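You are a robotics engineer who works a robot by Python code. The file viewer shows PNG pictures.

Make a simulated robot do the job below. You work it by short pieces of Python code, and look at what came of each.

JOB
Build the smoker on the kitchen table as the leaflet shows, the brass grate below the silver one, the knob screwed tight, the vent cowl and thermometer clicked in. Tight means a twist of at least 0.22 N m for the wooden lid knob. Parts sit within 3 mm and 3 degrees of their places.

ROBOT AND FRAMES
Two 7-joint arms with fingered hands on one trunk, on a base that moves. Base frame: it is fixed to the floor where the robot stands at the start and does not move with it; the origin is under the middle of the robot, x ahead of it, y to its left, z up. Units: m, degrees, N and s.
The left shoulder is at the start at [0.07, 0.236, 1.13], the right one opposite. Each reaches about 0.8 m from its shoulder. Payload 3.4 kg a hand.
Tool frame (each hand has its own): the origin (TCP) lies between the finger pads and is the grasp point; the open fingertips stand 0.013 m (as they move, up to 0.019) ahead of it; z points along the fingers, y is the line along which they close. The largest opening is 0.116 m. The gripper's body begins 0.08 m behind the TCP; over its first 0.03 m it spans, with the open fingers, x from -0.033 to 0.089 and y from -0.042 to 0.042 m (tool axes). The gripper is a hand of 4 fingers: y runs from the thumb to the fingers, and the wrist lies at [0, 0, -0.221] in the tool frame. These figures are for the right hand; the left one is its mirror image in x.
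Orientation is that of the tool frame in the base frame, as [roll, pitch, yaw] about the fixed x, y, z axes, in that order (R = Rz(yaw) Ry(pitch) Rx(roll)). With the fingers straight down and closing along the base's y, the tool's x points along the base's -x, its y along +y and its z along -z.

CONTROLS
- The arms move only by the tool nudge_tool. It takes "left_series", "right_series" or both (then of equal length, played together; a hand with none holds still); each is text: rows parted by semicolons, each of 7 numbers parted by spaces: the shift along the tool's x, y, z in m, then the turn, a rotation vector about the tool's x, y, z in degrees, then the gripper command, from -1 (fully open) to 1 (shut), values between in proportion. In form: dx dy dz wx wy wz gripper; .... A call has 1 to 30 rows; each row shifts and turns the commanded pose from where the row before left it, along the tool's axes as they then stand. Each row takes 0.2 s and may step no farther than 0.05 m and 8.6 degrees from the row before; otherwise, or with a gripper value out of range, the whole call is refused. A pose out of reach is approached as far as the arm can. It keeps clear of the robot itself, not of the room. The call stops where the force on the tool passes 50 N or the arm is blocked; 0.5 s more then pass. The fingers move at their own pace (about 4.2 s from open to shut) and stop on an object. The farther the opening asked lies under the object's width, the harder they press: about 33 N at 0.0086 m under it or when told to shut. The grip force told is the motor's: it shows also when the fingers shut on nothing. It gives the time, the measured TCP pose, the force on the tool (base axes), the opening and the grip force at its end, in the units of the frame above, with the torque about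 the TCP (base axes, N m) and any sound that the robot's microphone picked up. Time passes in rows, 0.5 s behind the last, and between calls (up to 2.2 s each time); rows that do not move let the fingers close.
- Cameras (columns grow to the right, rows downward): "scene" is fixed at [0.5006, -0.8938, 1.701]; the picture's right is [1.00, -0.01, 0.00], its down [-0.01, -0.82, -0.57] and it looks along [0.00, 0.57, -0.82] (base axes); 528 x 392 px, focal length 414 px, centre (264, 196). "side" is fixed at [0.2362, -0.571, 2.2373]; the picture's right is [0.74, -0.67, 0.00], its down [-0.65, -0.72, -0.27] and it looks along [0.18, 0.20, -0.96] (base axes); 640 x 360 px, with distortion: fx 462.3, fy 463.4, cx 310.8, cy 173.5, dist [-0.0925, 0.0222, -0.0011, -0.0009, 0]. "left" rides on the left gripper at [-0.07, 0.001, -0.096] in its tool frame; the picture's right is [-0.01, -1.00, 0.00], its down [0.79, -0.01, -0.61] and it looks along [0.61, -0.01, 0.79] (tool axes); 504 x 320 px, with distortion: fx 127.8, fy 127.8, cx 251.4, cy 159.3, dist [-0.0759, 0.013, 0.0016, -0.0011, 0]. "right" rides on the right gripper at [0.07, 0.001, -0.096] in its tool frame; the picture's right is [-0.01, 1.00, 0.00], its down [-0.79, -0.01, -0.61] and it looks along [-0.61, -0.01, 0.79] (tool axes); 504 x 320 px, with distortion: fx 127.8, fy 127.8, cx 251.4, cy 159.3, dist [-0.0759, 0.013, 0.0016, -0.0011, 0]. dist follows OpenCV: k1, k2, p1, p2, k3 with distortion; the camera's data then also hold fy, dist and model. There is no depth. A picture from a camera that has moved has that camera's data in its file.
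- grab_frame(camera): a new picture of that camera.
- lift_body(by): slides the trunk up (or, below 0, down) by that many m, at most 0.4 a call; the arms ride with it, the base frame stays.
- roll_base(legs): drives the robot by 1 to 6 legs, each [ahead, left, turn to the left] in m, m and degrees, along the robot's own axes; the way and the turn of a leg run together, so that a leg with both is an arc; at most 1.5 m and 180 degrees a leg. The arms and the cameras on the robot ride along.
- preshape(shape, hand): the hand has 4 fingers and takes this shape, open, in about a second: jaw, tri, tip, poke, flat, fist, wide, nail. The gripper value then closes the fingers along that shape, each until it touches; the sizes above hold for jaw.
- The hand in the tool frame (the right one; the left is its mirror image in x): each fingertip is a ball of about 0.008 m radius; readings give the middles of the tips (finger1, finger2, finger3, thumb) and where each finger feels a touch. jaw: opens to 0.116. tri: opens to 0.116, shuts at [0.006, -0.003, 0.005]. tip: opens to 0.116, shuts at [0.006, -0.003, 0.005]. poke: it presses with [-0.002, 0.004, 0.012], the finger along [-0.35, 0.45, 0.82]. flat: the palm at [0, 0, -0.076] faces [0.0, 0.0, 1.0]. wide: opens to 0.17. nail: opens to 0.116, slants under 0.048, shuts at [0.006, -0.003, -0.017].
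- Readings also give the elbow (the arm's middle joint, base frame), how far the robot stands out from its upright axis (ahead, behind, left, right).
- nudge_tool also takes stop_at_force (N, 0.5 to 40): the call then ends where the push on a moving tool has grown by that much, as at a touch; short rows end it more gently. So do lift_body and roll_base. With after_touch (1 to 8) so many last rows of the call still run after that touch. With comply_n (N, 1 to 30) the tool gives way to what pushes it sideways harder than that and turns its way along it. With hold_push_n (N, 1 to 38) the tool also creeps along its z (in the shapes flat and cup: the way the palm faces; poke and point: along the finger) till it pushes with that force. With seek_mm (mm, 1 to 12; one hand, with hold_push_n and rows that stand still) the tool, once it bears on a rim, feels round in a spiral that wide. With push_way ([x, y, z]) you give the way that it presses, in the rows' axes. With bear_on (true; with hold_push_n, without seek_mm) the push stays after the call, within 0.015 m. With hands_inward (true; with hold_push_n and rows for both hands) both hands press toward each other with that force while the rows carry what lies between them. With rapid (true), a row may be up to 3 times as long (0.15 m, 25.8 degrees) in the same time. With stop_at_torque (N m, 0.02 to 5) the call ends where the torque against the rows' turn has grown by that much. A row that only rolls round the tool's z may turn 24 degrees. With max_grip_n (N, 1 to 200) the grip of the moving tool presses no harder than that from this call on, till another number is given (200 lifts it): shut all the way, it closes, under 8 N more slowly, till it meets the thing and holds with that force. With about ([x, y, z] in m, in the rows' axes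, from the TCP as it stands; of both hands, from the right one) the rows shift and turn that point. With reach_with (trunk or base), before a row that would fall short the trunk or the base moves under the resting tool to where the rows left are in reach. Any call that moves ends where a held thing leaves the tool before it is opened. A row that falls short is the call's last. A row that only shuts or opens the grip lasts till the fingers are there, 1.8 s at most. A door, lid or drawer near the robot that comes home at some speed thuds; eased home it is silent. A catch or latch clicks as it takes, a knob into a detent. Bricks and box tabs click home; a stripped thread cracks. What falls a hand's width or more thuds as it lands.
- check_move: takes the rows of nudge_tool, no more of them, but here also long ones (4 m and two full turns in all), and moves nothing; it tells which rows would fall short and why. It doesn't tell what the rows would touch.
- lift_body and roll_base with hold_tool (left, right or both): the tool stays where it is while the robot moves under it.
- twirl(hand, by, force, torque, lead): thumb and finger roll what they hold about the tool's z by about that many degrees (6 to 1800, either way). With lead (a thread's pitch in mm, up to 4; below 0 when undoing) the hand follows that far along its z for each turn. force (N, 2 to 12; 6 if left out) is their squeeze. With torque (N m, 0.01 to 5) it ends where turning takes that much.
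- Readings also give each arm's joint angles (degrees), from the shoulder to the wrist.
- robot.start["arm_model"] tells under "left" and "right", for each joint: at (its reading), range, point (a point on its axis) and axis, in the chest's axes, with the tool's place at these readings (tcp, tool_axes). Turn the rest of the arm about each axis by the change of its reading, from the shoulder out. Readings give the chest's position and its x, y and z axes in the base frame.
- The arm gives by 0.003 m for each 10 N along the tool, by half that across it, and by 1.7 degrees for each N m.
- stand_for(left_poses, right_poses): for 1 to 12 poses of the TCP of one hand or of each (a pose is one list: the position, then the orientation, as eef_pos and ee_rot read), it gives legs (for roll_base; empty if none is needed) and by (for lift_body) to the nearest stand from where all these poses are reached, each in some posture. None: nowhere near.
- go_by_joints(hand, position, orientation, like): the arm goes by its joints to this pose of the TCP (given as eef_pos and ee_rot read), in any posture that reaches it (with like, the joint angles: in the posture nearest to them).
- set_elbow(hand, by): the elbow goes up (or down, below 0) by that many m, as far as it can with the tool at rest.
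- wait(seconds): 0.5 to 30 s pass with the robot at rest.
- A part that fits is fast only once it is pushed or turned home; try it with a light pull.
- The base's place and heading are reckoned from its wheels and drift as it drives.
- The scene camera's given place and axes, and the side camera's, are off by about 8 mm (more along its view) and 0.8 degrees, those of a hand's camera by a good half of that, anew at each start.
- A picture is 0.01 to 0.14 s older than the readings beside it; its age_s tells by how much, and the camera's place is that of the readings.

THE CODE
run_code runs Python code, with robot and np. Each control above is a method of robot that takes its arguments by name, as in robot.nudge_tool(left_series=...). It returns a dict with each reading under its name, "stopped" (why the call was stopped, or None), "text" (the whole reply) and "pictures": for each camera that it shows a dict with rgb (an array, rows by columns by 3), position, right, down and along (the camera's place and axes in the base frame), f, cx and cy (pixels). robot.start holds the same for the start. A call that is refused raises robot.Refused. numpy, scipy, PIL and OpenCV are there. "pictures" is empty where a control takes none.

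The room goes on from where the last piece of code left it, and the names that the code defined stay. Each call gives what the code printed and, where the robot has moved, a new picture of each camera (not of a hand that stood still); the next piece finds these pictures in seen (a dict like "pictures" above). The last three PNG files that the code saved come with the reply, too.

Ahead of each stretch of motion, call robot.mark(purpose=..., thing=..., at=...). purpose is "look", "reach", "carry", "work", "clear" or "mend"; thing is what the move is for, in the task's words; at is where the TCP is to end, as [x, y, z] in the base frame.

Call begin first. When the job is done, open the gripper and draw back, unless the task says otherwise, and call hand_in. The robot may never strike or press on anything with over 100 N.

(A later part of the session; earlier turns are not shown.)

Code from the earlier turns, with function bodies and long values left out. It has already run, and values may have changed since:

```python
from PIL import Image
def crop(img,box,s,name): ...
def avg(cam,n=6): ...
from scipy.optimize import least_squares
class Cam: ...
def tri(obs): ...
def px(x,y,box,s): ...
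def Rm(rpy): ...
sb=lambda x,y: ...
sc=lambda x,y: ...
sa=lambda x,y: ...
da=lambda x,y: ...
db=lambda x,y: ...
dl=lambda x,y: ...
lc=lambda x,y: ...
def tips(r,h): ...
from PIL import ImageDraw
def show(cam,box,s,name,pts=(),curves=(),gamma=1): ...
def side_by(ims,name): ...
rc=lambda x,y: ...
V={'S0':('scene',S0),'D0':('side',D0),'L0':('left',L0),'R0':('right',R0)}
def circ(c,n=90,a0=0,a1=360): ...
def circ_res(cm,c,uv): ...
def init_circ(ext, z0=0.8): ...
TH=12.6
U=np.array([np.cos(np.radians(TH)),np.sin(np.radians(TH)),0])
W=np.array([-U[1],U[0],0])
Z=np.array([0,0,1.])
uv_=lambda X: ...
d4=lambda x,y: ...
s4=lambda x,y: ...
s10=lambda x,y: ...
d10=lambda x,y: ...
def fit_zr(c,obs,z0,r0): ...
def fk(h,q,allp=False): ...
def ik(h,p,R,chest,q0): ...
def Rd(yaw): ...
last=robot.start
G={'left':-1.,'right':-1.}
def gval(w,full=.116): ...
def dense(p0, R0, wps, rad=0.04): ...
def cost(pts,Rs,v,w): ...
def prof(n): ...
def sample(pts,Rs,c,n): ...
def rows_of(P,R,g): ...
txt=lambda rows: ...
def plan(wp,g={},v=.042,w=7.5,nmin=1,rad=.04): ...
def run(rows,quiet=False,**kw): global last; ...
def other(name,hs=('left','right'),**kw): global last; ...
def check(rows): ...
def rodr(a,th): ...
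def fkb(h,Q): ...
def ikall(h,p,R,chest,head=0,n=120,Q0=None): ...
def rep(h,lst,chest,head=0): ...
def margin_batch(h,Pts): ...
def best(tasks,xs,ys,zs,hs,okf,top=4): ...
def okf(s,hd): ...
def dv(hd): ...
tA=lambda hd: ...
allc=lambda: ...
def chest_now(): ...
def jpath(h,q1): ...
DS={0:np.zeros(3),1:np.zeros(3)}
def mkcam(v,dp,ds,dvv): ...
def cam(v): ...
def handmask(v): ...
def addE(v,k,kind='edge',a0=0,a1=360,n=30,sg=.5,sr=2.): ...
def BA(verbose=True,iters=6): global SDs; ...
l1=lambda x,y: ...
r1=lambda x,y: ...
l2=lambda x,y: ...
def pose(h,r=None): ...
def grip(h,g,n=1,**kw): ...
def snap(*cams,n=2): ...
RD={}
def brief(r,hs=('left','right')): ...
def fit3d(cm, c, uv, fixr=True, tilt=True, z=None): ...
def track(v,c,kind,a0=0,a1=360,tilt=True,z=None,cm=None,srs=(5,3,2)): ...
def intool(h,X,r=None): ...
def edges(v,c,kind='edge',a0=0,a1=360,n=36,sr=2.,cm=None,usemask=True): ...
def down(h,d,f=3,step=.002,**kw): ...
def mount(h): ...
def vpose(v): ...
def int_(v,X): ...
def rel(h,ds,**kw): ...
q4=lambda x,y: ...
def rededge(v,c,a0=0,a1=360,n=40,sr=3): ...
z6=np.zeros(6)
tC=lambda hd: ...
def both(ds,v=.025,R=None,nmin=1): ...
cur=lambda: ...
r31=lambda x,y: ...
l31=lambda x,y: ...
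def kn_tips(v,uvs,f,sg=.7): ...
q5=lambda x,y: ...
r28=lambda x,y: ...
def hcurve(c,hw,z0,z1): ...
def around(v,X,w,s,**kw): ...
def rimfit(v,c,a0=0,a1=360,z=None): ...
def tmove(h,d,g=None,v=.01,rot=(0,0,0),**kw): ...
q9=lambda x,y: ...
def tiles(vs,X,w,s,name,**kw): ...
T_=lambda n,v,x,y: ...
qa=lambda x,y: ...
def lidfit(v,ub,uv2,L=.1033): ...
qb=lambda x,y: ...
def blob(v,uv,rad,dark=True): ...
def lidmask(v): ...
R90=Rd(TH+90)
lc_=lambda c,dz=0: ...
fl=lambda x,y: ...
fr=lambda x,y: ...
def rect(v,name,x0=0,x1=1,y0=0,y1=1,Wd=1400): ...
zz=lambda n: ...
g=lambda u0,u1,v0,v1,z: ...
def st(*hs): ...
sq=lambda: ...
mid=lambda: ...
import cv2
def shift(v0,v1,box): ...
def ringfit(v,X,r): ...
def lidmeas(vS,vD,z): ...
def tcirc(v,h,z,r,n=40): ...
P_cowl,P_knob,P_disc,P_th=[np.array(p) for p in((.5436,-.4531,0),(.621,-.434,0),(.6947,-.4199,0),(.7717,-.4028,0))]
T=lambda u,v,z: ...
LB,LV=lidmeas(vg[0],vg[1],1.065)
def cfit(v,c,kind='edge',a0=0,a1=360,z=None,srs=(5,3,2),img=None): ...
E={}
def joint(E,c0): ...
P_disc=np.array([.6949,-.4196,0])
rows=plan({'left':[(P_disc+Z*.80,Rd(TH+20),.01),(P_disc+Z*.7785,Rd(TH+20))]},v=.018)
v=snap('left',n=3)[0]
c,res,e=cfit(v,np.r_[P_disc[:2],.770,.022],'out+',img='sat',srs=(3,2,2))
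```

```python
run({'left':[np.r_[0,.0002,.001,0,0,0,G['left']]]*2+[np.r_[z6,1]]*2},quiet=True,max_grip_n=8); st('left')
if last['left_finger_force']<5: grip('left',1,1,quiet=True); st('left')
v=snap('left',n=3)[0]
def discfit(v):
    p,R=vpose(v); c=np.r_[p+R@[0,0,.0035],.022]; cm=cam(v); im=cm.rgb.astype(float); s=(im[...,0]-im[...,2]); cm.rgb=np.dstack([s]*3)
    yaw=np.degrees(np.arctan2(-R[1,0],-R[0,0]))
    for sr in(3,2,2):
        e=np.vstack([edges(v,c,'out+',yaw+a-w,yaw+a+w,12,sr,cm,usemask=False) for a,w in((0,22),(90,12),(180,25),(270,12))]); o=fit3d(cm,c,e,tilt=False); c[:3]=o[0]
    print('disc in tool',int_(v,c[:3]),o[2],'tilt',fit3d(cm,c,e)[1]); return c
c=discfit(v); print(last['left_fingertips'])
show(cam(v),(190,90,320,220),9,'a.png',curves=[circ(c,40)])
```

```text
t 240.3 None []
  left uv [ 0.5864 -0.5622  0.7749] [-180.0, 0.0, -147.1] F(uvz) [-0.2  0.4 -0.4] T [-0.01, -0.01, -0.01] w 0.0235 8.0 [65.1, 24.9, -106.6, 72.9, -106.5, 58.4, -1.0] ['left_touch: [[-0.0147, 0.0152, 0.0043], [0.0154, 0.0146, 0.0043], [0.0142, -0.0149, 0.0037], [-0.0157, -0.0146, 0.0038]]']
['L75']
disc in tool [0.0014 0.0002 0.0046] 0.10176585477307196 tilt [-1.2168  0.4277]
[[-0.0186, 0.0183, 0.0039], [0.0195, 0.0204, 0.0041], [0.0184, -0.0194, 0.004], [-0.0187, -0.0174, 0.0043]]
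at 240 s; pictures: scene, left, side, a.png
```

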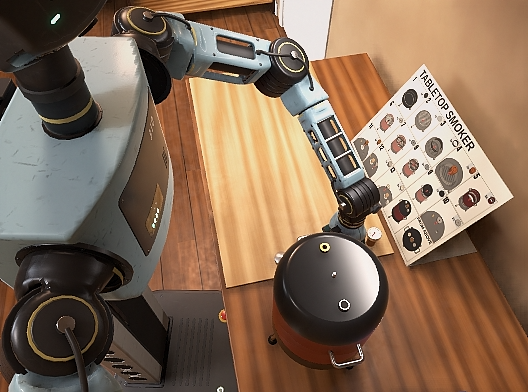

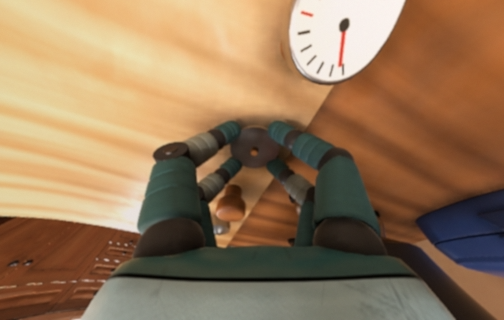

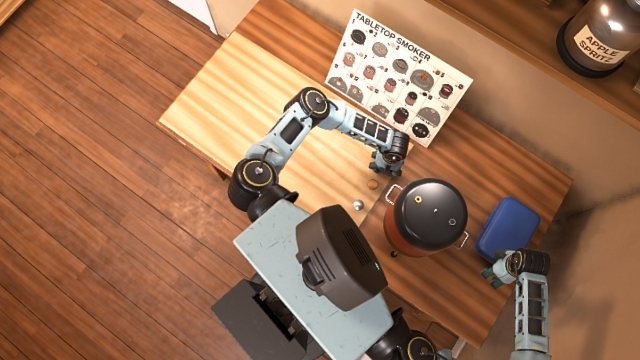

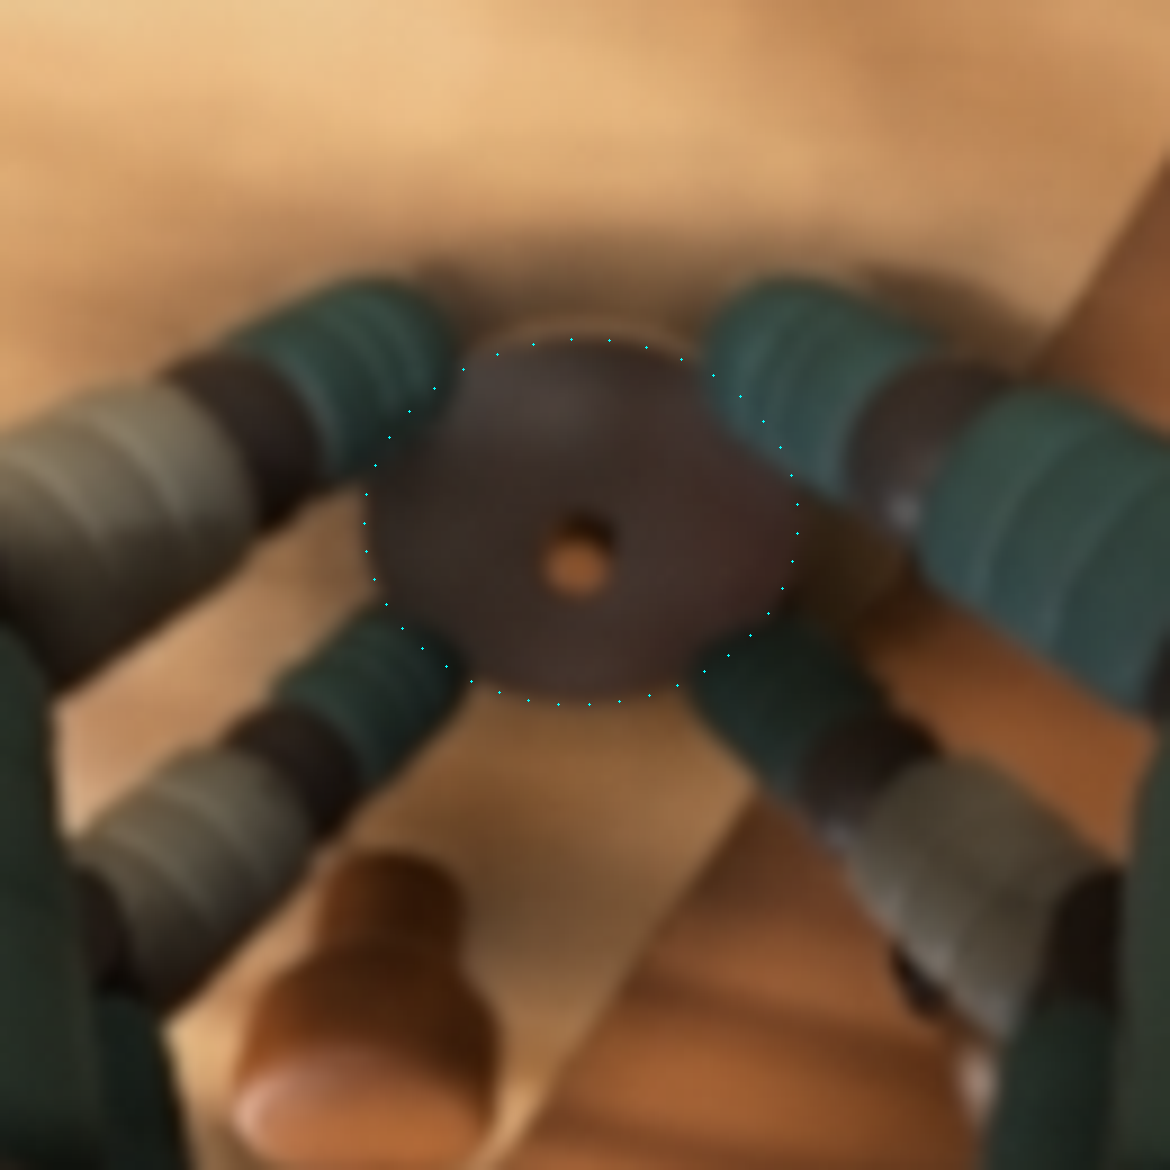

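```python
ST=(LB+LV)/2*[1,1,0]
robot.mark(purpose='carry',thing='shield disc',at=list(map(float,ST+Z*1.071)))
tmove('left',[0,0,-.024],v=.007,quiet=True); st('left')
v=snap('left',n=2)[0]; c=discfit(v); t=int_(v,c[:3])
if not last['stopped'] and abs(t[0])<.004 and abs(t[2]-.0045)<.0025 and last['left_grip_width']>.02:
    p=pose('left')[0]
    rows=plan({'left':[(np.r_[p[:2],.85],Rd(TH+20)),(T(.575,-.565,1.125),Rd(TH+75),.06),(ST+Z*1.118,R90,.02),(ST+Z*1.089,R90)]},v=.036); check(rows); run(rows,quiet=True); st('left')
    vs=snap('left','scene','side',n=3); v=vs[0]
    side_by([show(cam(v),(195,60,315,220),6,None,gamma=.6,pts=[LB,LV]),around(vs[1],ST+Z*1.07,40,12,gamma=.7)],'a.png')
else: show(cam(v),(190,90,320,220),9,'a.png',curves=[circ(c,40)])
```

```text
t 241.9 None []
  left uv [ 0.5871 -0.5613  0.7999] [-180.0, 0.0, -147.1] F(uvz) [ 0.2  0.8 -0.1] T [-0.01, 0.05, 0.01] w 0.0235 7.8 [67.7, 27.3, -106.0, 77.9, -106.3, 61.0, 0.7] ['left_touch: [[-0.0155, 0.0146, 0.0039], [0.0153, 0.0152, 0.0042], [0.0147, -0.0152, 0.0038], [-0.0161, -0.0143, 0.0037]]']
['L76']
disc in tool [ 0.0011 -0.0001  0.0043] 0.27358483060886674 tilt [-2.1788 -0.819 ]
17 rows: every row is in reach
left fingertips at the last pose, as now bent (base frame): [[0.597, -0.6, 1.084], [0.605, -0.637, 1.084], [0.643, -0.628, 1.084], [0.633, -0.591, 1.084]]
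t 245.9 None []
  left uv [ 0.4693 -0.7413  1.0894] [-179.9, -0.2, -76.7] F(uvz) [ 0.1 -0.4  0.1] T [-0.02, -0.04, 0.0] w 0.0235 8.1 [96.7, 5.1, -90.9, 91.2, -83.7, 89.4, 99.3] ['left_touch: [[-0.0151, 0.0145, 0.0039], [0.015, 0.0154, 0.0044], [0.0154, -0.0154, 0.0044], [-0.0158, -0.0136, 0.0042]]']
['L77', 'S77', 'D77']
at 246 s; pictures: scene, left, side, a.png
```

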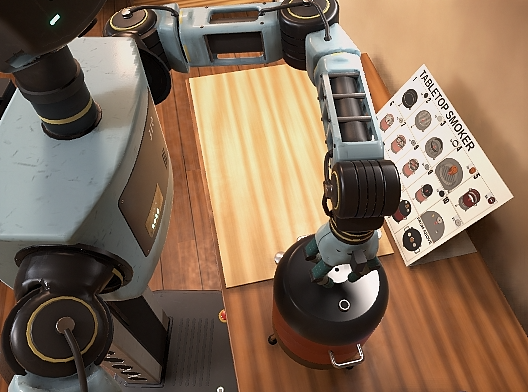

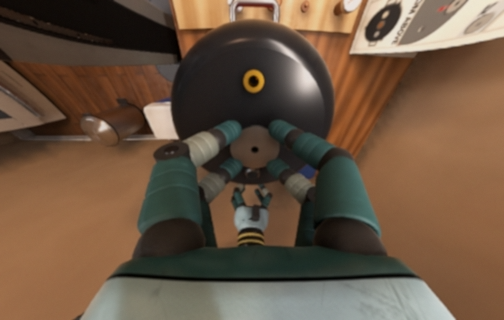

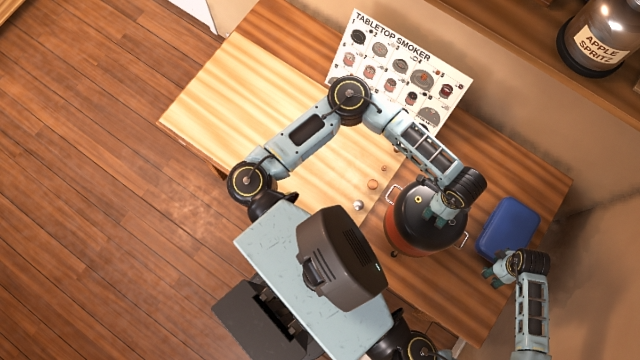

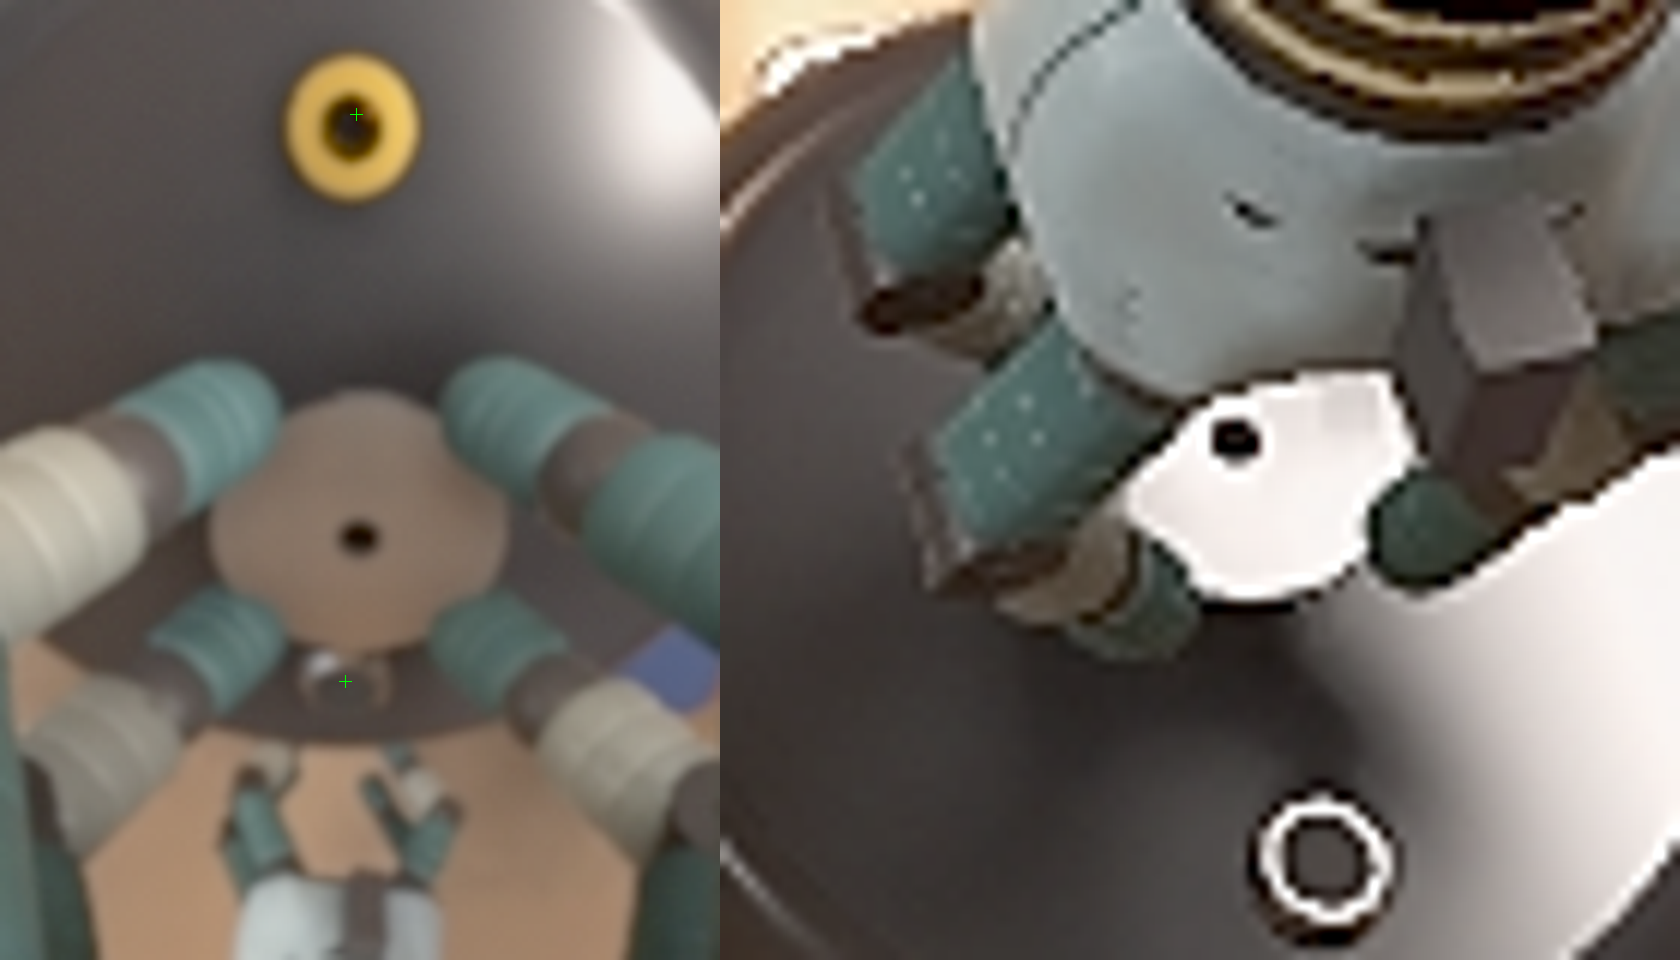

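```python
def lidfeat(v,ventpx=None):
    # offset of the lid as this hand view sees it, against the fixed cameras' places
    cb,res,e=cfit(v,np.r_[LB,.0095],'out-',img='sat',z=LB[2],srs=(4,3,2)); rb=np.median(np.linalg.norm(cam(v).onz(e,LB[2])[:,:2]-cb[:2],axis=1))
    print('brass off',uv_(cb[:3]-LB),'r',rb.round(5),res)
    return cb[:3]-LB
ob=lidfeat('L77')
cm=cam('L77'); B=cm.onz(px(346,687,(195,60),6),LV[2]); print('vent off',uv_(B-LV))
print(lidfit('L77',cm.proj(LB+ob),px(346,687,(195,60),6),L=.104))
hl=blob('L77',px(359,538,(195,60),6),5); hs_=blob('S77',cam('S77').proj(ST+Z*1.085),4.5); print(hl,hs_)
X,e=tri([(cm,hl),(cam('S77'),hs_)]); print('hole',uv_(X-ST),e,int_('L77',X))
for z in(1.084,1.085,1.086): print(z,uv_(cm.onz(hl,z)-ob-ST),uv_(cam('S77').onz(hs_,z)-ST))
c=discfit('L77'); print(uv_(c[:3]-ob-ST))
for v in('S70','S73'):
    A=ringfit(v,LB,.0065); B=ringfit(v,LV,.0079); print(v,uv_(A-ST),uv_(B-ST))
tiles(['S70','S73','D70'],ST+Z*1.065,12,25,'a',curves=[circ(np.r_[ST[:2],1.0705,.003],12),circ(np.r_[ST[:2],1.0565,.003],12)],gamma=.6)
```

```text
brass off [-0.0005 -0.0005 -0.    ] r 0.00918 0.29221533231480257
vent off [ 0.0001 -0.0017  0.    ]
(array([ 0.6194, -0.6202,  1.0666]), np.float64(13.070309900233001), array([ 0.6076, -0.5696,  1.0666]), array([ 0.6311, -0.6709,  1.0666]))
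[254.4306 149.1816] [333.9373 265.1784]
hole [0.0003 0.0033 1.0932] [-0.93   -0.2898  1.831  -0.1646] [-0.0048  0.0009 -0.0035]
1.084 [ 0.0019 -0.0026  1.084 ] [-0.0002  0.0074  1.084 ]
1.085 [ 0.0019 -0.0019  1.085 ] [-0.0004  0.007   1.085 ]
1.086 [ 0.0019 -0.0013  1.086 ] [-0.0007  0.0066  1.086 ]
Traceback (most recent call last):
  File "code109", line 12, in <module>
    c=discfit('L77'); print(uv_(c[:3]-ob-ST))
  File "code107", line 8, in discfit
    e=np.vstack([edges(v,c,'out+',yaw+a-w,yaw+a+w,12,sr,cm,usemask=False) for a,w in((0,22),(90,12),(180,25),(270,12))]); o=fit3d(cm,c,e,tilt=False); c[:3]=o[0]
                                                                                                                            ~~~~~^^^^^^^^^^^^^^^^^^^
  File "code19", line 7, in fit3d
    d=cm.ray(uv)
  File "code4", line 20, in ray
    n=cv2.undistortPointsIter(uv.reshape(-1,1,2),s.K,s.dist,None,None,(cv2.TERM_CRITERIA_COUNT,200,0)).reshape(-1,2)
      ~~~~~~~~~~~~~~~~~~~~~~~^^^^^^^^^^^^^^^^^^^^^^^^^^^^^^^^^^^^^^^^^^^^^^^^^^^^^^^^^^^^^^^^^^^^^^^^^
cv2.error: OpenCV(4.12.0) /io/opencv/modules/calib3d/src/undistort.dispatch.cpp:347: error: (-215:Assertion failed) CV_IS_MAT(_src) && CV_IS_MAT(_dst) && (_src->rows == 1 || _src->cols == 1) && (_dst->rows == 1 || _dst->cols == 1) && _src->cols + _src->rows - 1 == _dst->rows + _dst->cols - 1 && (CV_MAT_TYPE(_src->type) == CV_32FC2 || CV_MAT_TYPE(_src->type) == CV_64FC2) && (CV_MAT_TYPE(_dst->type) == CV_32FC2 || CV_MAT_TYPE(_dst->type) == CV_64FC2) in function 'cvUndistortPointsInternal'
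at 246 s; pictures: none, as the robot has not moved
```

```python
u0=cam('S77').proj(ST+Z*1.07).round().astype(int)-40
hs_=blob('S77',px(1236-720,440,tuple(u0),12),2.8); print(px(1236-720,440,tuple(u0),12),hs_)
X,e=tri([(cm,hl),(cam('S77'),hs_)]); print('hole',uv_(X-ST),e,int_('L77',X))
for z in(1.084,1.085,1.086): print(z,uv_(cm.onz(hl,z)-ob-ST),uv_(cam('S77').onz(hs_,z)-ST))
for v in('S70','S73'):
    A=ringfit(v,LB,.0065); B=ringfit(v,LV,.0079); print(v,uv_(A-ST),uv_(B-ST))
tiles(['S70','S73','D70'],ST+Z*1.065,12,25,'a',curves=[circ(np.r_[ST[:2],1.0705,.003],12),circ(np.r_[ST[:2],1.0565,.003],12)],gamma=.6)
show(cm,(160,10,345,195),7,'b.png',gamma=.6,curves=[circ(np.r_[ST[:2],1.0563,.0757],80),circ(np.r_[LB,.0095],16),circ(np.r_[LV,.0095],16),circ(np.r_[cm.onz(hl,1.085),.022],30),circ(np.r_[cm.onz(hl,1.085),.0035],10)])
```

```text
[336.5    269.1667] [336.4678 269.2115]
hole [ 0.0012 -0.0013  1.0866] [-0.0949 -0.0293  0.1744 -0.017 ] [-0.0003  0.      0.0031]
1.084 [ 0.0019 -0.0026  1.084 ] [ 0.0016 -0.0002  1.084 ]
1.085 [ 0.0019 -0.0019  1.085 ] [ 0.0014 -0.0006  1.085 ]
1.086 [ 0.0019 -0.0013  1.086 ] [ 0.0011 -0.001   1.086 ]
S70 [-0.0001  0.052   1.0644] [-0.0001 -0.0521  1.0649]
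S73 [-0.      0.0523  1.0644] [-0.0001 -0.0521  1.0649]
at 246 s; pictures: a.png, b.png
```

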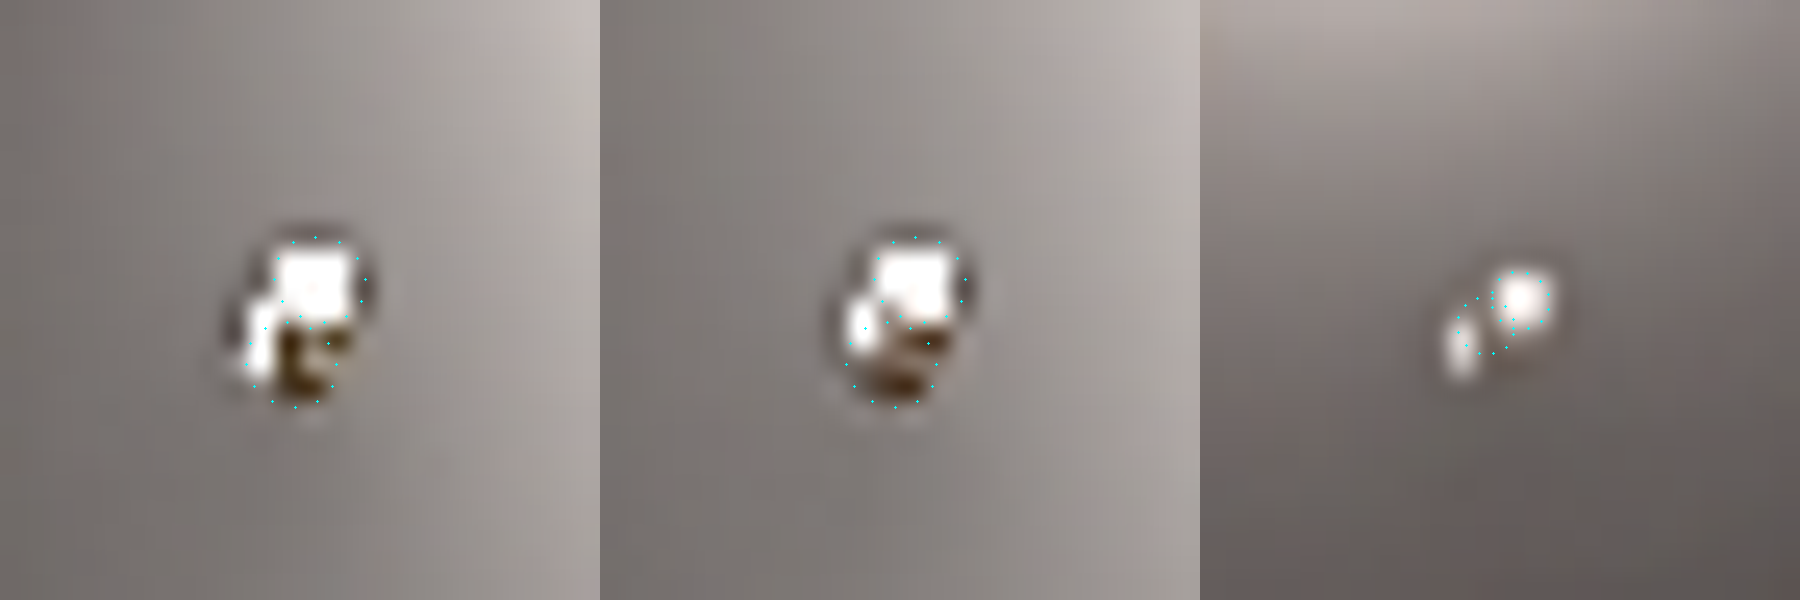

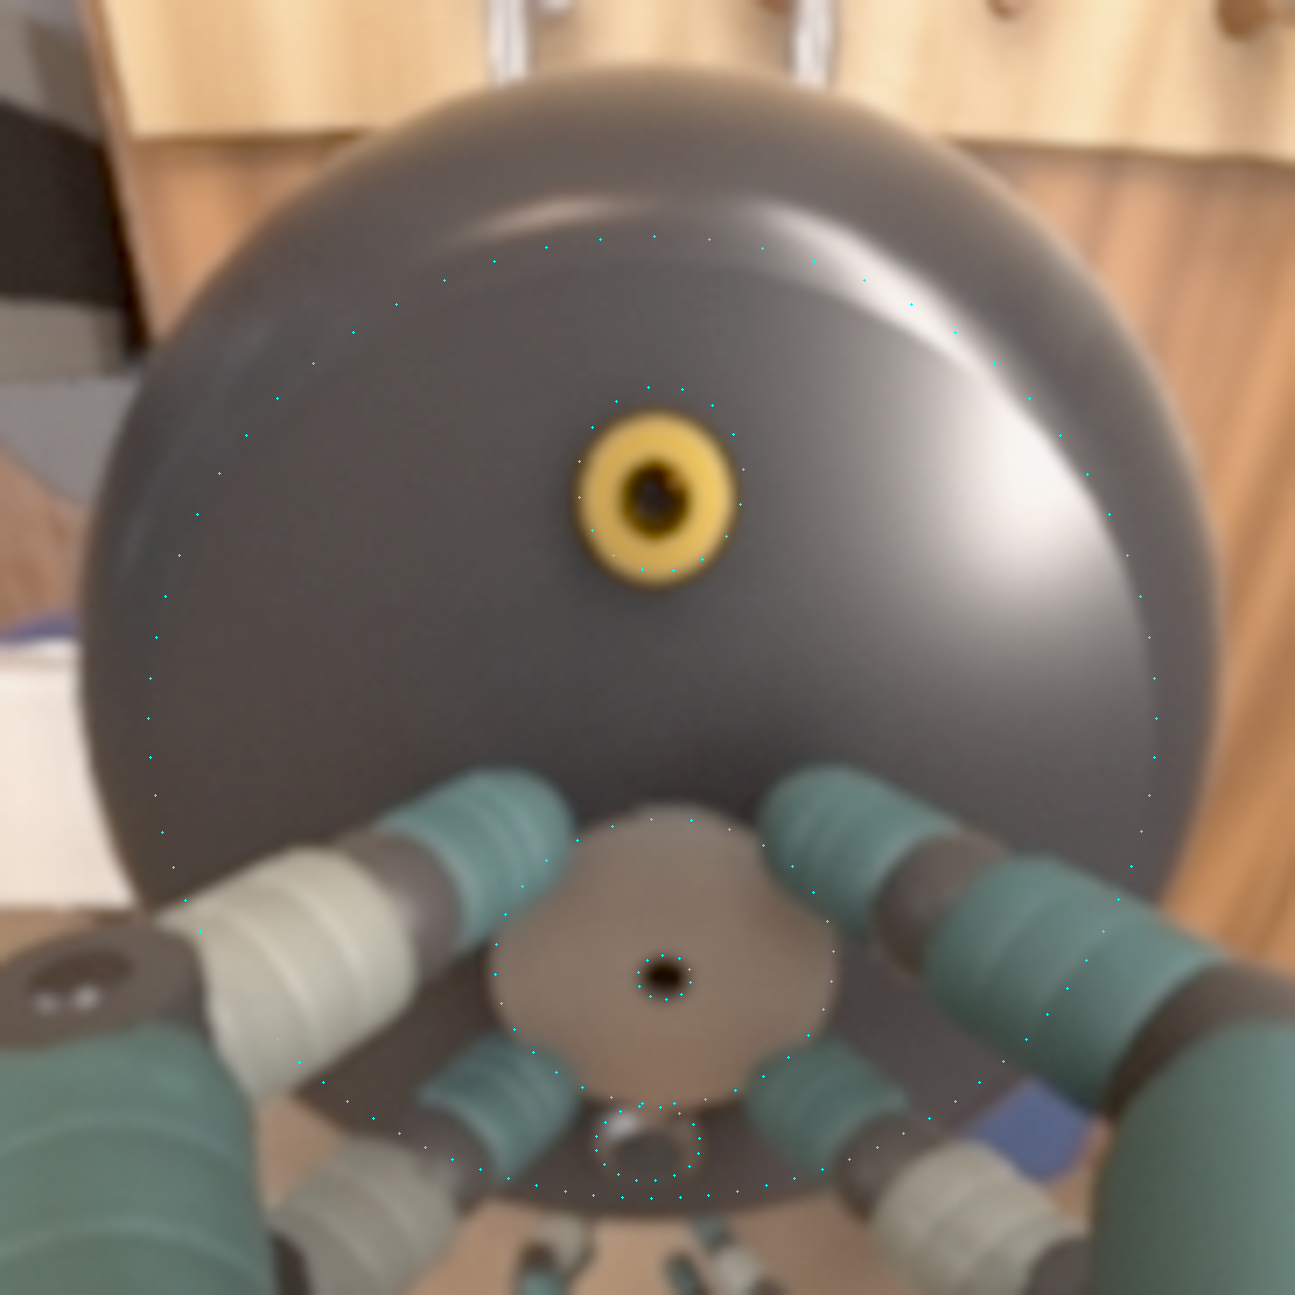

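```python
def topview(v,X,half=.03,res=.0001):
    cm=cam(v); g=np.arange(-half,half+1e-9,res); A,B=np.meshgrid(g,-g); P=X+A[...,None]*U+B[...,None]*W; q=cm.proj(P).astype(np.float32)
    return cv2.remap(V[v][1]['rgb'],q[...,0],q[...,1],cv2.INTER_CUBIC),A,B
def brassoff(v):
    im,A,B=topview(v,LB,.016); s=im[...,0].astype(float)-im[...,2]; m=(s>(np.percentile(s,92)+np.percentile(s,20))/2).astype(np.uint8)
    from scipy.ndimage import binary_fill_holes,label
    m=binary_fill_holes(m); l,n=label(m); m=l==l[160,160]; return np.array([A[m].mean(),B[m].mean(),np.sqrt(m.sum()/np.pi)*.0001])
print(brassoff('L77'),brassoff('S70'),brassoff('D70'))
cb,res,e=cfit('L77',np.r_[LB,.0095],'out-',img='sat',z=LB[2],srs=(4,3,2)); print(len(e),cb,LB)
def tv(v,X,half=.03,gam=.7,rs=()):
    im=topview(v,X,half,half/300)[0]; im=Image.fromarray((255*(im/255.)**gam).astype(np.uint8)); d=ImageDraw.Draw(im); d.line([290,300,310,300],fill=(0,255,0)); d.line([300,290,300,310],fill=(0,255,0))
    for r in rs:
        for a in np.linspace(0,6.283,48): x,y=300+r/half*300*np.cos(a),300+r/half*300*np.sin(a); d.ellipse([x-1,y-1,x+1,y+1],fill=(0,255,255))
    return im
side_by([tv('L77',LB,rs=[.009]),tv('L77',LV,rs=[.009]),tv('L77',ST+Z*1.0865,rs=[.022,.0035])],'a.png')
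side_by([tv('S70',LB,rs=[.009]),tv('S77',LV,rs=[.009]),tv('S77',ST+Z*1.0865,rs=[.022,.0035])],'b.png')
```

```text
[-0.0004 -0.0018  0.0086] [ 0.     -0.      0.0088] [-0.0005 -0.0009  0.0098]
35 [ 0.6077 -0.5698  1.0644  0.0095] [ 0.6081 -0.5692  1.0644]
at 246 s; pictures: a.png, b.png
```

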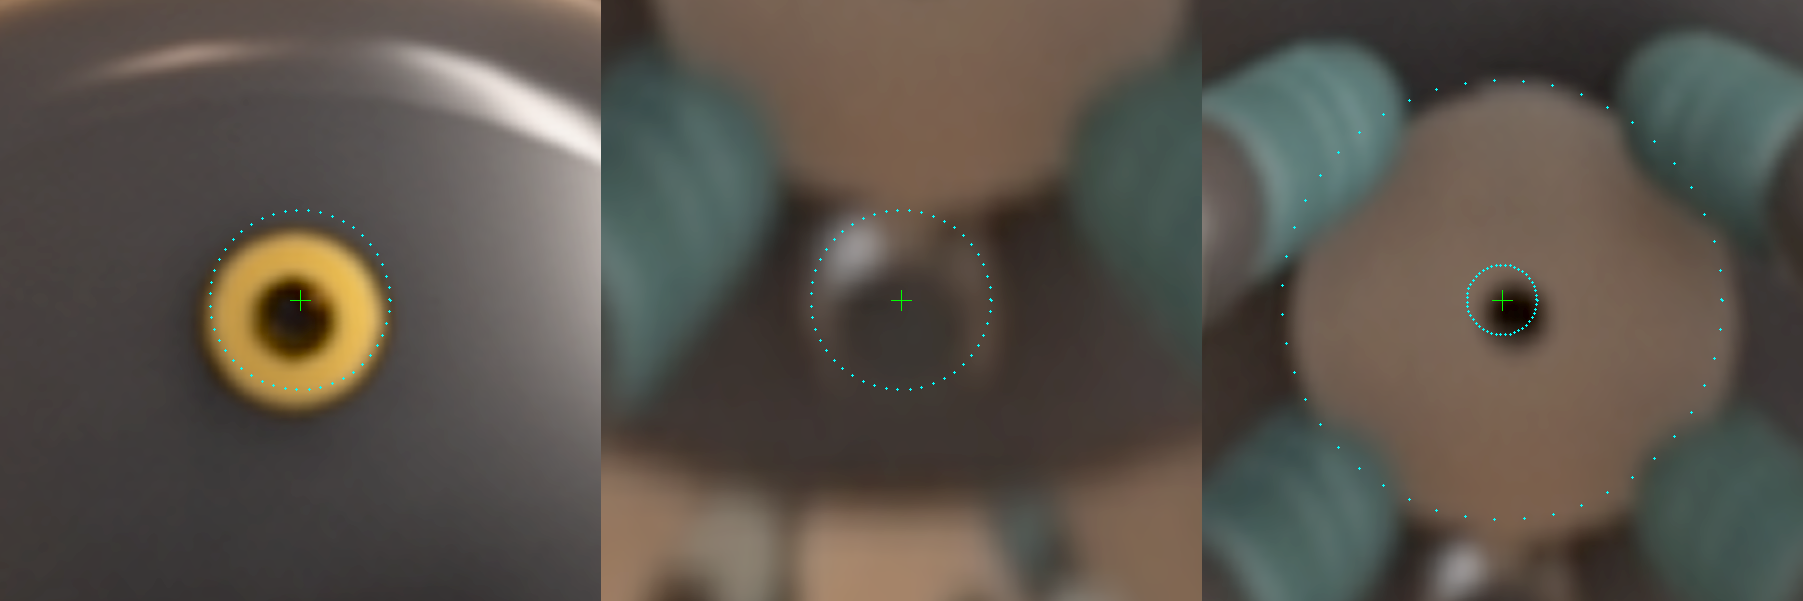

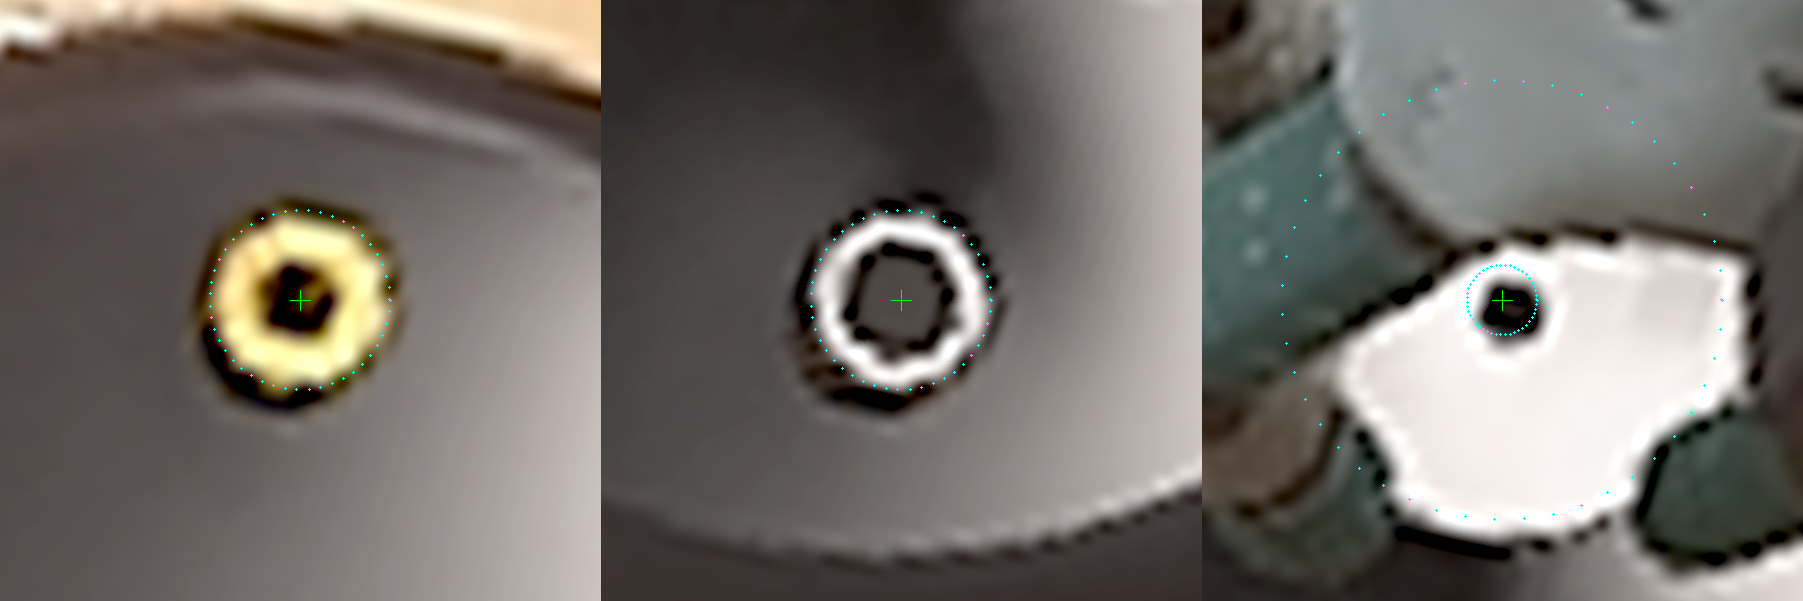

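```python
d=-U*.0015+W*.0005
rel('left',[d*.6-Z*.003,d*.4-Z*.004,-Z*.002],quiet=True); st('left')
def holeoff(v,X,dark=True,half=.007):
    im,A,B=topview(v,X,half); s=im.astype(float).sum(2); k=np.hypot(A,B)<half*.85
    m=(s<(s[k].min()+np.percentile(s[k],70))/2)&k; return np.array([A[m].mean(),B[m].mean(),np.sqrt(m.sum()/np.pi)*.0001])
def discoff(vL,vS):
    z=pose('left')[0][2]-.0046; b=brassoff(vL)[:2]+[.0003,-.0003]; l=holeoff(vL,ST+Z*z)[:2]-b; s=holeoff(vS,ST+Z*z)[:2]
    dz=(s[1]-l[1])/1.09; o=np.array([(l[0]+s[0]-.28*dz)/2,l[1]+.7*dz]); print('brass',b,'L',l,'S',s,'z',z+dz,'off',o); return o
print(vs); vs=snap('left','scene',n=3); o=discoff(*vs); z=pose('left')[0][2]-.0046
side_by([tv(vs[0],LV,rs=[.009]),tv(vs[0],ST+Z*z,rs=[.022,.0035]),tv(vs[1],ST+Z*z,rs=[.022,.0035])],'a.png')
```

```text
t 247.1 None []
  left uv [ 0.4677 -0.7401  1.0793] [-179.9, -0.3, -76.7] F(uvz) [ 0.2 -0.2 -0.3] T [0.0, 0.02, -0.01] w 0.0233 8.3 [95.9, 5.4, -91.8, 92.1, -84.6, 88.3, 99.8] ['left_touch: [[-0.015, 0.0138, 0.0039], [0.0152, 0.0151, 0.0041], [0.0146, -0.0151, 0.0038], [-0.0157, -0.0141, 0.0042]]']
['L77', 'S77', 'D77']
['L78', 'S78']
brass [-0.0017 -0.0025] L [-0.      0.0007] S [0.0001 0.0013] z 1.0752939058104052 off [-0.      0.0011]
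at 247 s; pictures: scene, left, side, a.png
```

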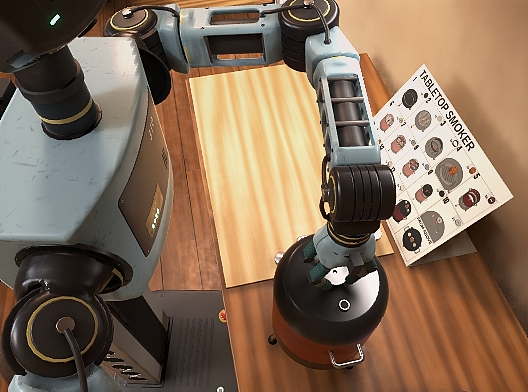

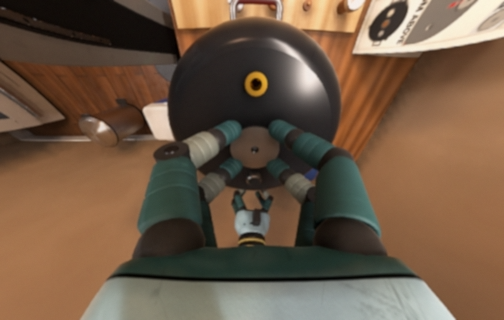

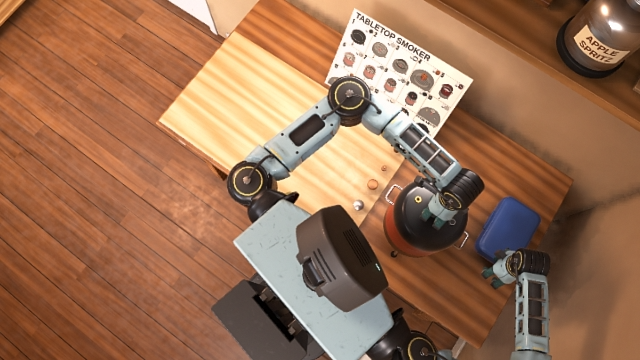

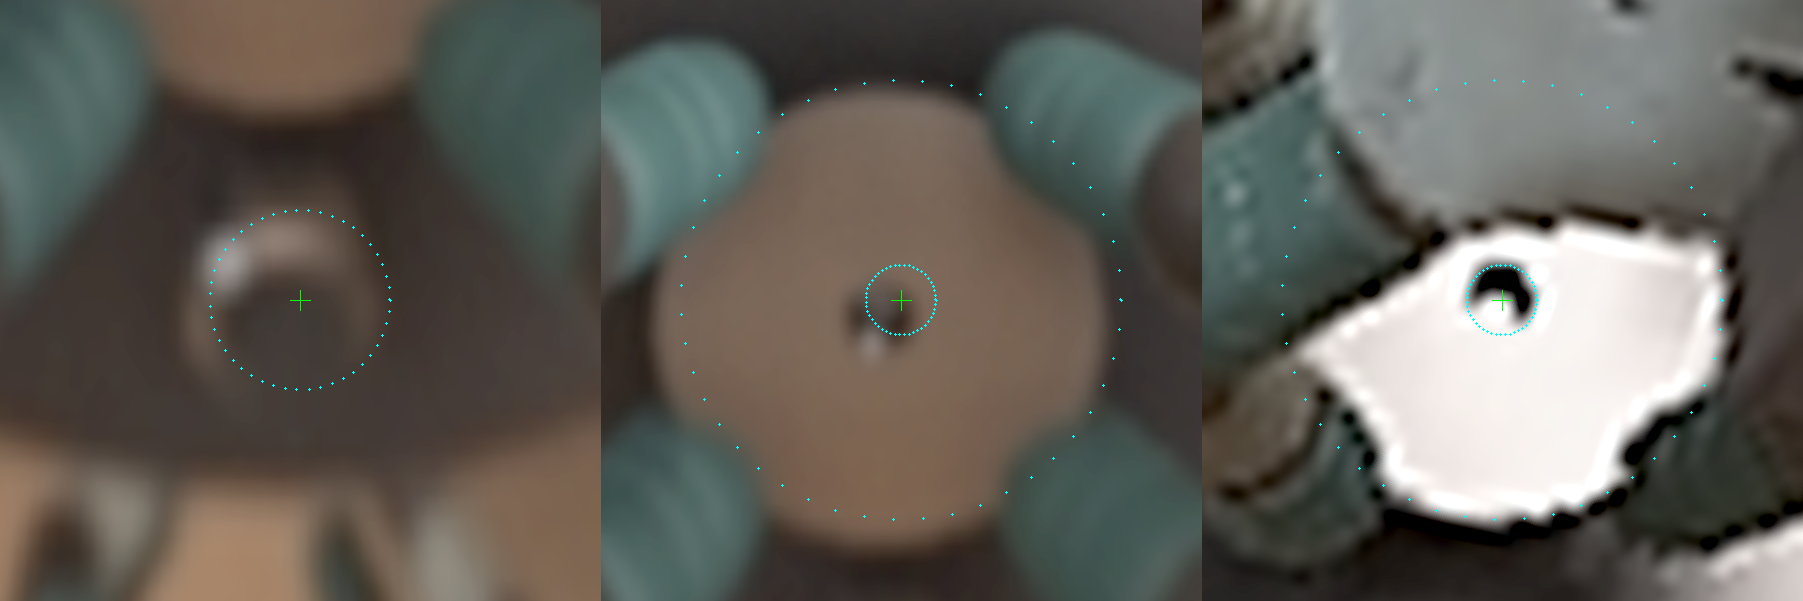

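```python
d=U*.0002-W*.0005
rel('left',[d-Z*.0005]+[-Z*.0013]*6,quiet=True,stop_at_force=2); st('left')
vs=snap('left','scene',n=3); print(brassoff(vs[0])); z=pose('left')[0][2]-.0046
side_by([tv(vs[0],LV,rs=[.009]),tv(vs[0],ST+Z*z,rs=[.022,.0035]),tv(vs[1],ST+Z*z,rs=[.022,.0035])],'a.png')
```

```text
t 249.3 stopped in row 7 (left hand): the force on the tool changed by as much as was asked; the commanded pose now lies on the row's line, as far along as the tool got ["stopped in row 7 (left hand): the force on the tool changed by as much as was asked; the commanded pose now lies on the row's line, as far along as the tool got"]
  left uv [ 0.468  -0.7398  1.0714] [-179.9, -0.3, -76.7] F(uvz) [ 0.   0.2 -0.3] T [0.02, -0.01, -0.04] w 0.0242 6.8 [95.2, 5.2, -92.5, 91.9, -85.3, 87.6, 99.9] ['left_touch: [[-0.0152, 0.0138, 0.0039], [0.0153, 0.0157, 0.0037], [0.0154, -0.0144, 0.0038], [-0.0149, -0.0152, 0.0033]]']
['L79', 'S79']
[-0.0008 -0.0018  0.0086]
at 249 s; pictures: scene, left, side, a.png
```

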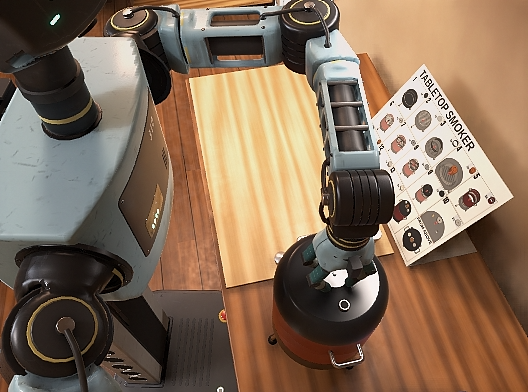

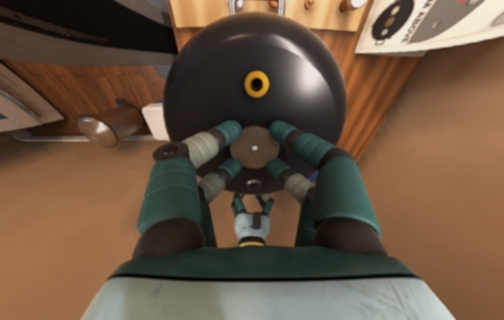

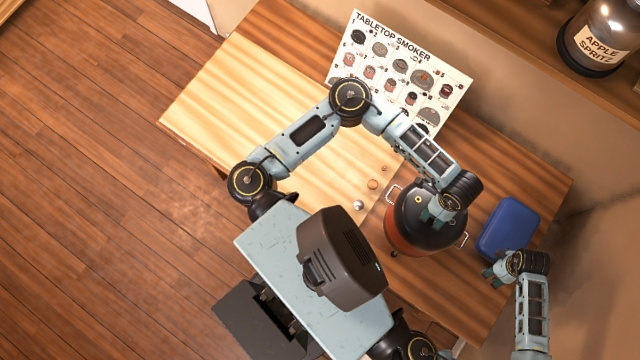

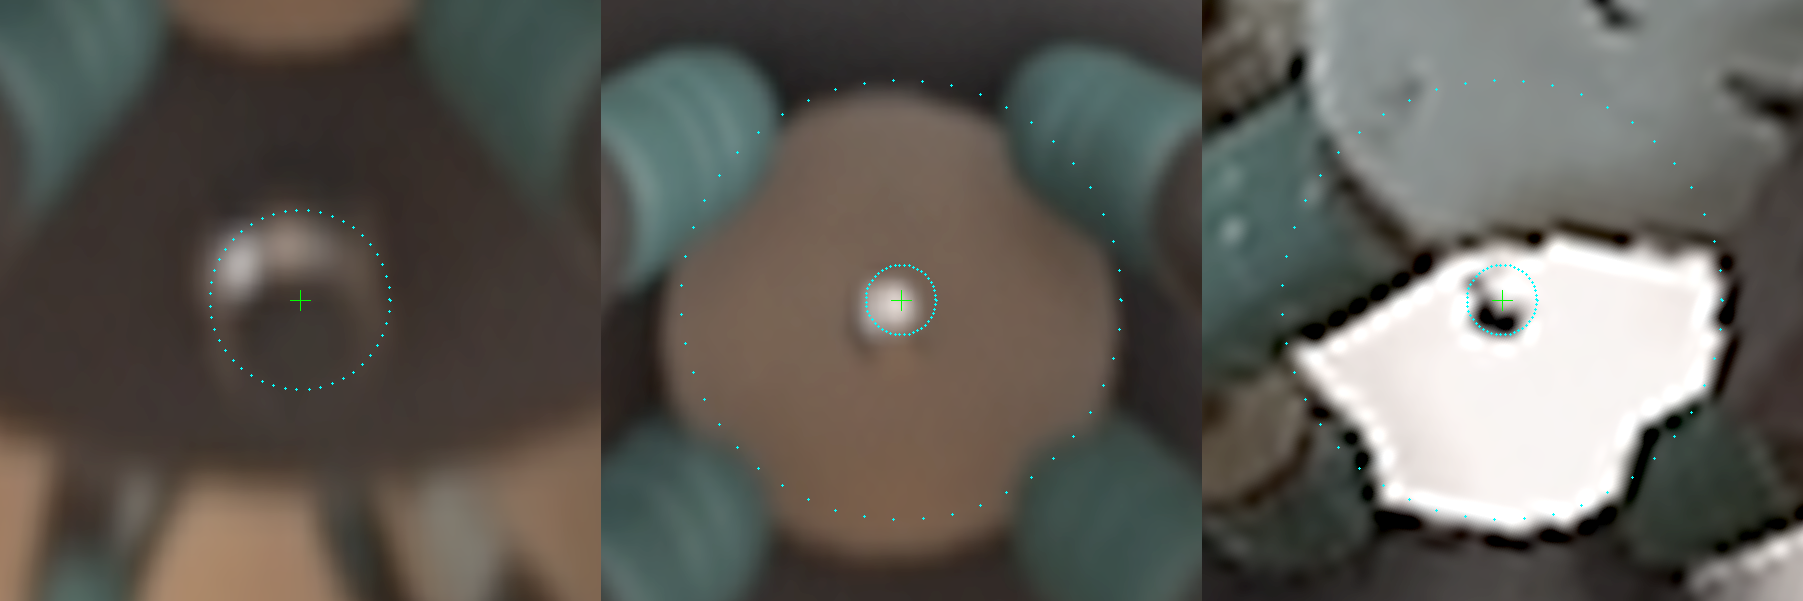

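```python
P_stud=pose('left')[0]*[1,1,0]
p=np.array(RD['S69']['left_eef_pos'])+Z*.18
o=[(cam(v),px(x,y,tuple(cam(v).proj(p).round().astype(int)-60),8)) for v,x,y in(('S69',540,880),('D69',1552-960,636))]
X,e=tri(o); print('block in tool',Rm(RD['S69']['left_ee_rot']).T@(X-RD['S69']['left_eef_pos']),e)
robot.mark(purpose='clear',thing='shield disc',at=list(map(float,P_stud+Z*1.11)))
g=gval(.038)
run({'left':[np.r_[0,0,-.0006,0,0,0,g],np.r_[z6,g]]},quiet=True)
robot.mark(purpose='reach',thing='wooden lid knob',at=list(map(float,P_knob+Z*.787)))
rows=plan({'left':[(P_stud+Z*1.115,R90,.025),(T(.515,-.535,1.115),R90,.08),(T(.515,-.535,.87),R90,.03),(P_knob+W*.004+Z*.825,R90)]},v=.042); check(rows); run(rows,quiet=True); st('left')
vs=snap('left','scene','side',n=3)
kc=lambda c:[circ(np.r_[c[:2],z,r],24) for z,r in((.7595,.011),(.775,.0165),(.788,.017))]
side_by([around(v,P_knob+Z*.778,30,10,curves=kc(P_knob),gamma=.7) for v in(vs[0],'L75','L76')],'a.png')
tiles(vs[1:],ST+Z*1.06,50,9,'b',curves=[circ(np.r_[ST[:2],1.0595,.022],30)]); lidmeas(vs[1],vs[2],1.065)
```

```text
block in tool [ 0.0503 -0.0012 -0.1171] [-0.4008  0.169   0.3419 -0.5753]
15 rows: every row is in reach
left fingertips at the last pose, as now bent (base frame): [[0.588, -0.412, 0.82], [0.596, -0.449, 0.819], [0.649, -0.437, 0.82], [0.641, -0.4, 0.819]]
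t 253.9 None []
  left uv [ 0.5093 -0.5539  0.8233] [179.7, 0.4, -76.8] F(uvz) [0.  0.6 0. ] T [-0.01, -0.02, -0.01] w 0.038 0.1 [69.6, 34.9, -108.7, 100.3, -114.1, 64.8, 87.0] []
['L80', 'S80', 'D80']
brass [-0.0001  0.0533  1.0648] vent [ 0.0001 -0.051   1.0647] mid [-0.      0.0012  1.0647] yaw 12.72
at 254 s; pictures: scene, left, side, a.png, b.png
```

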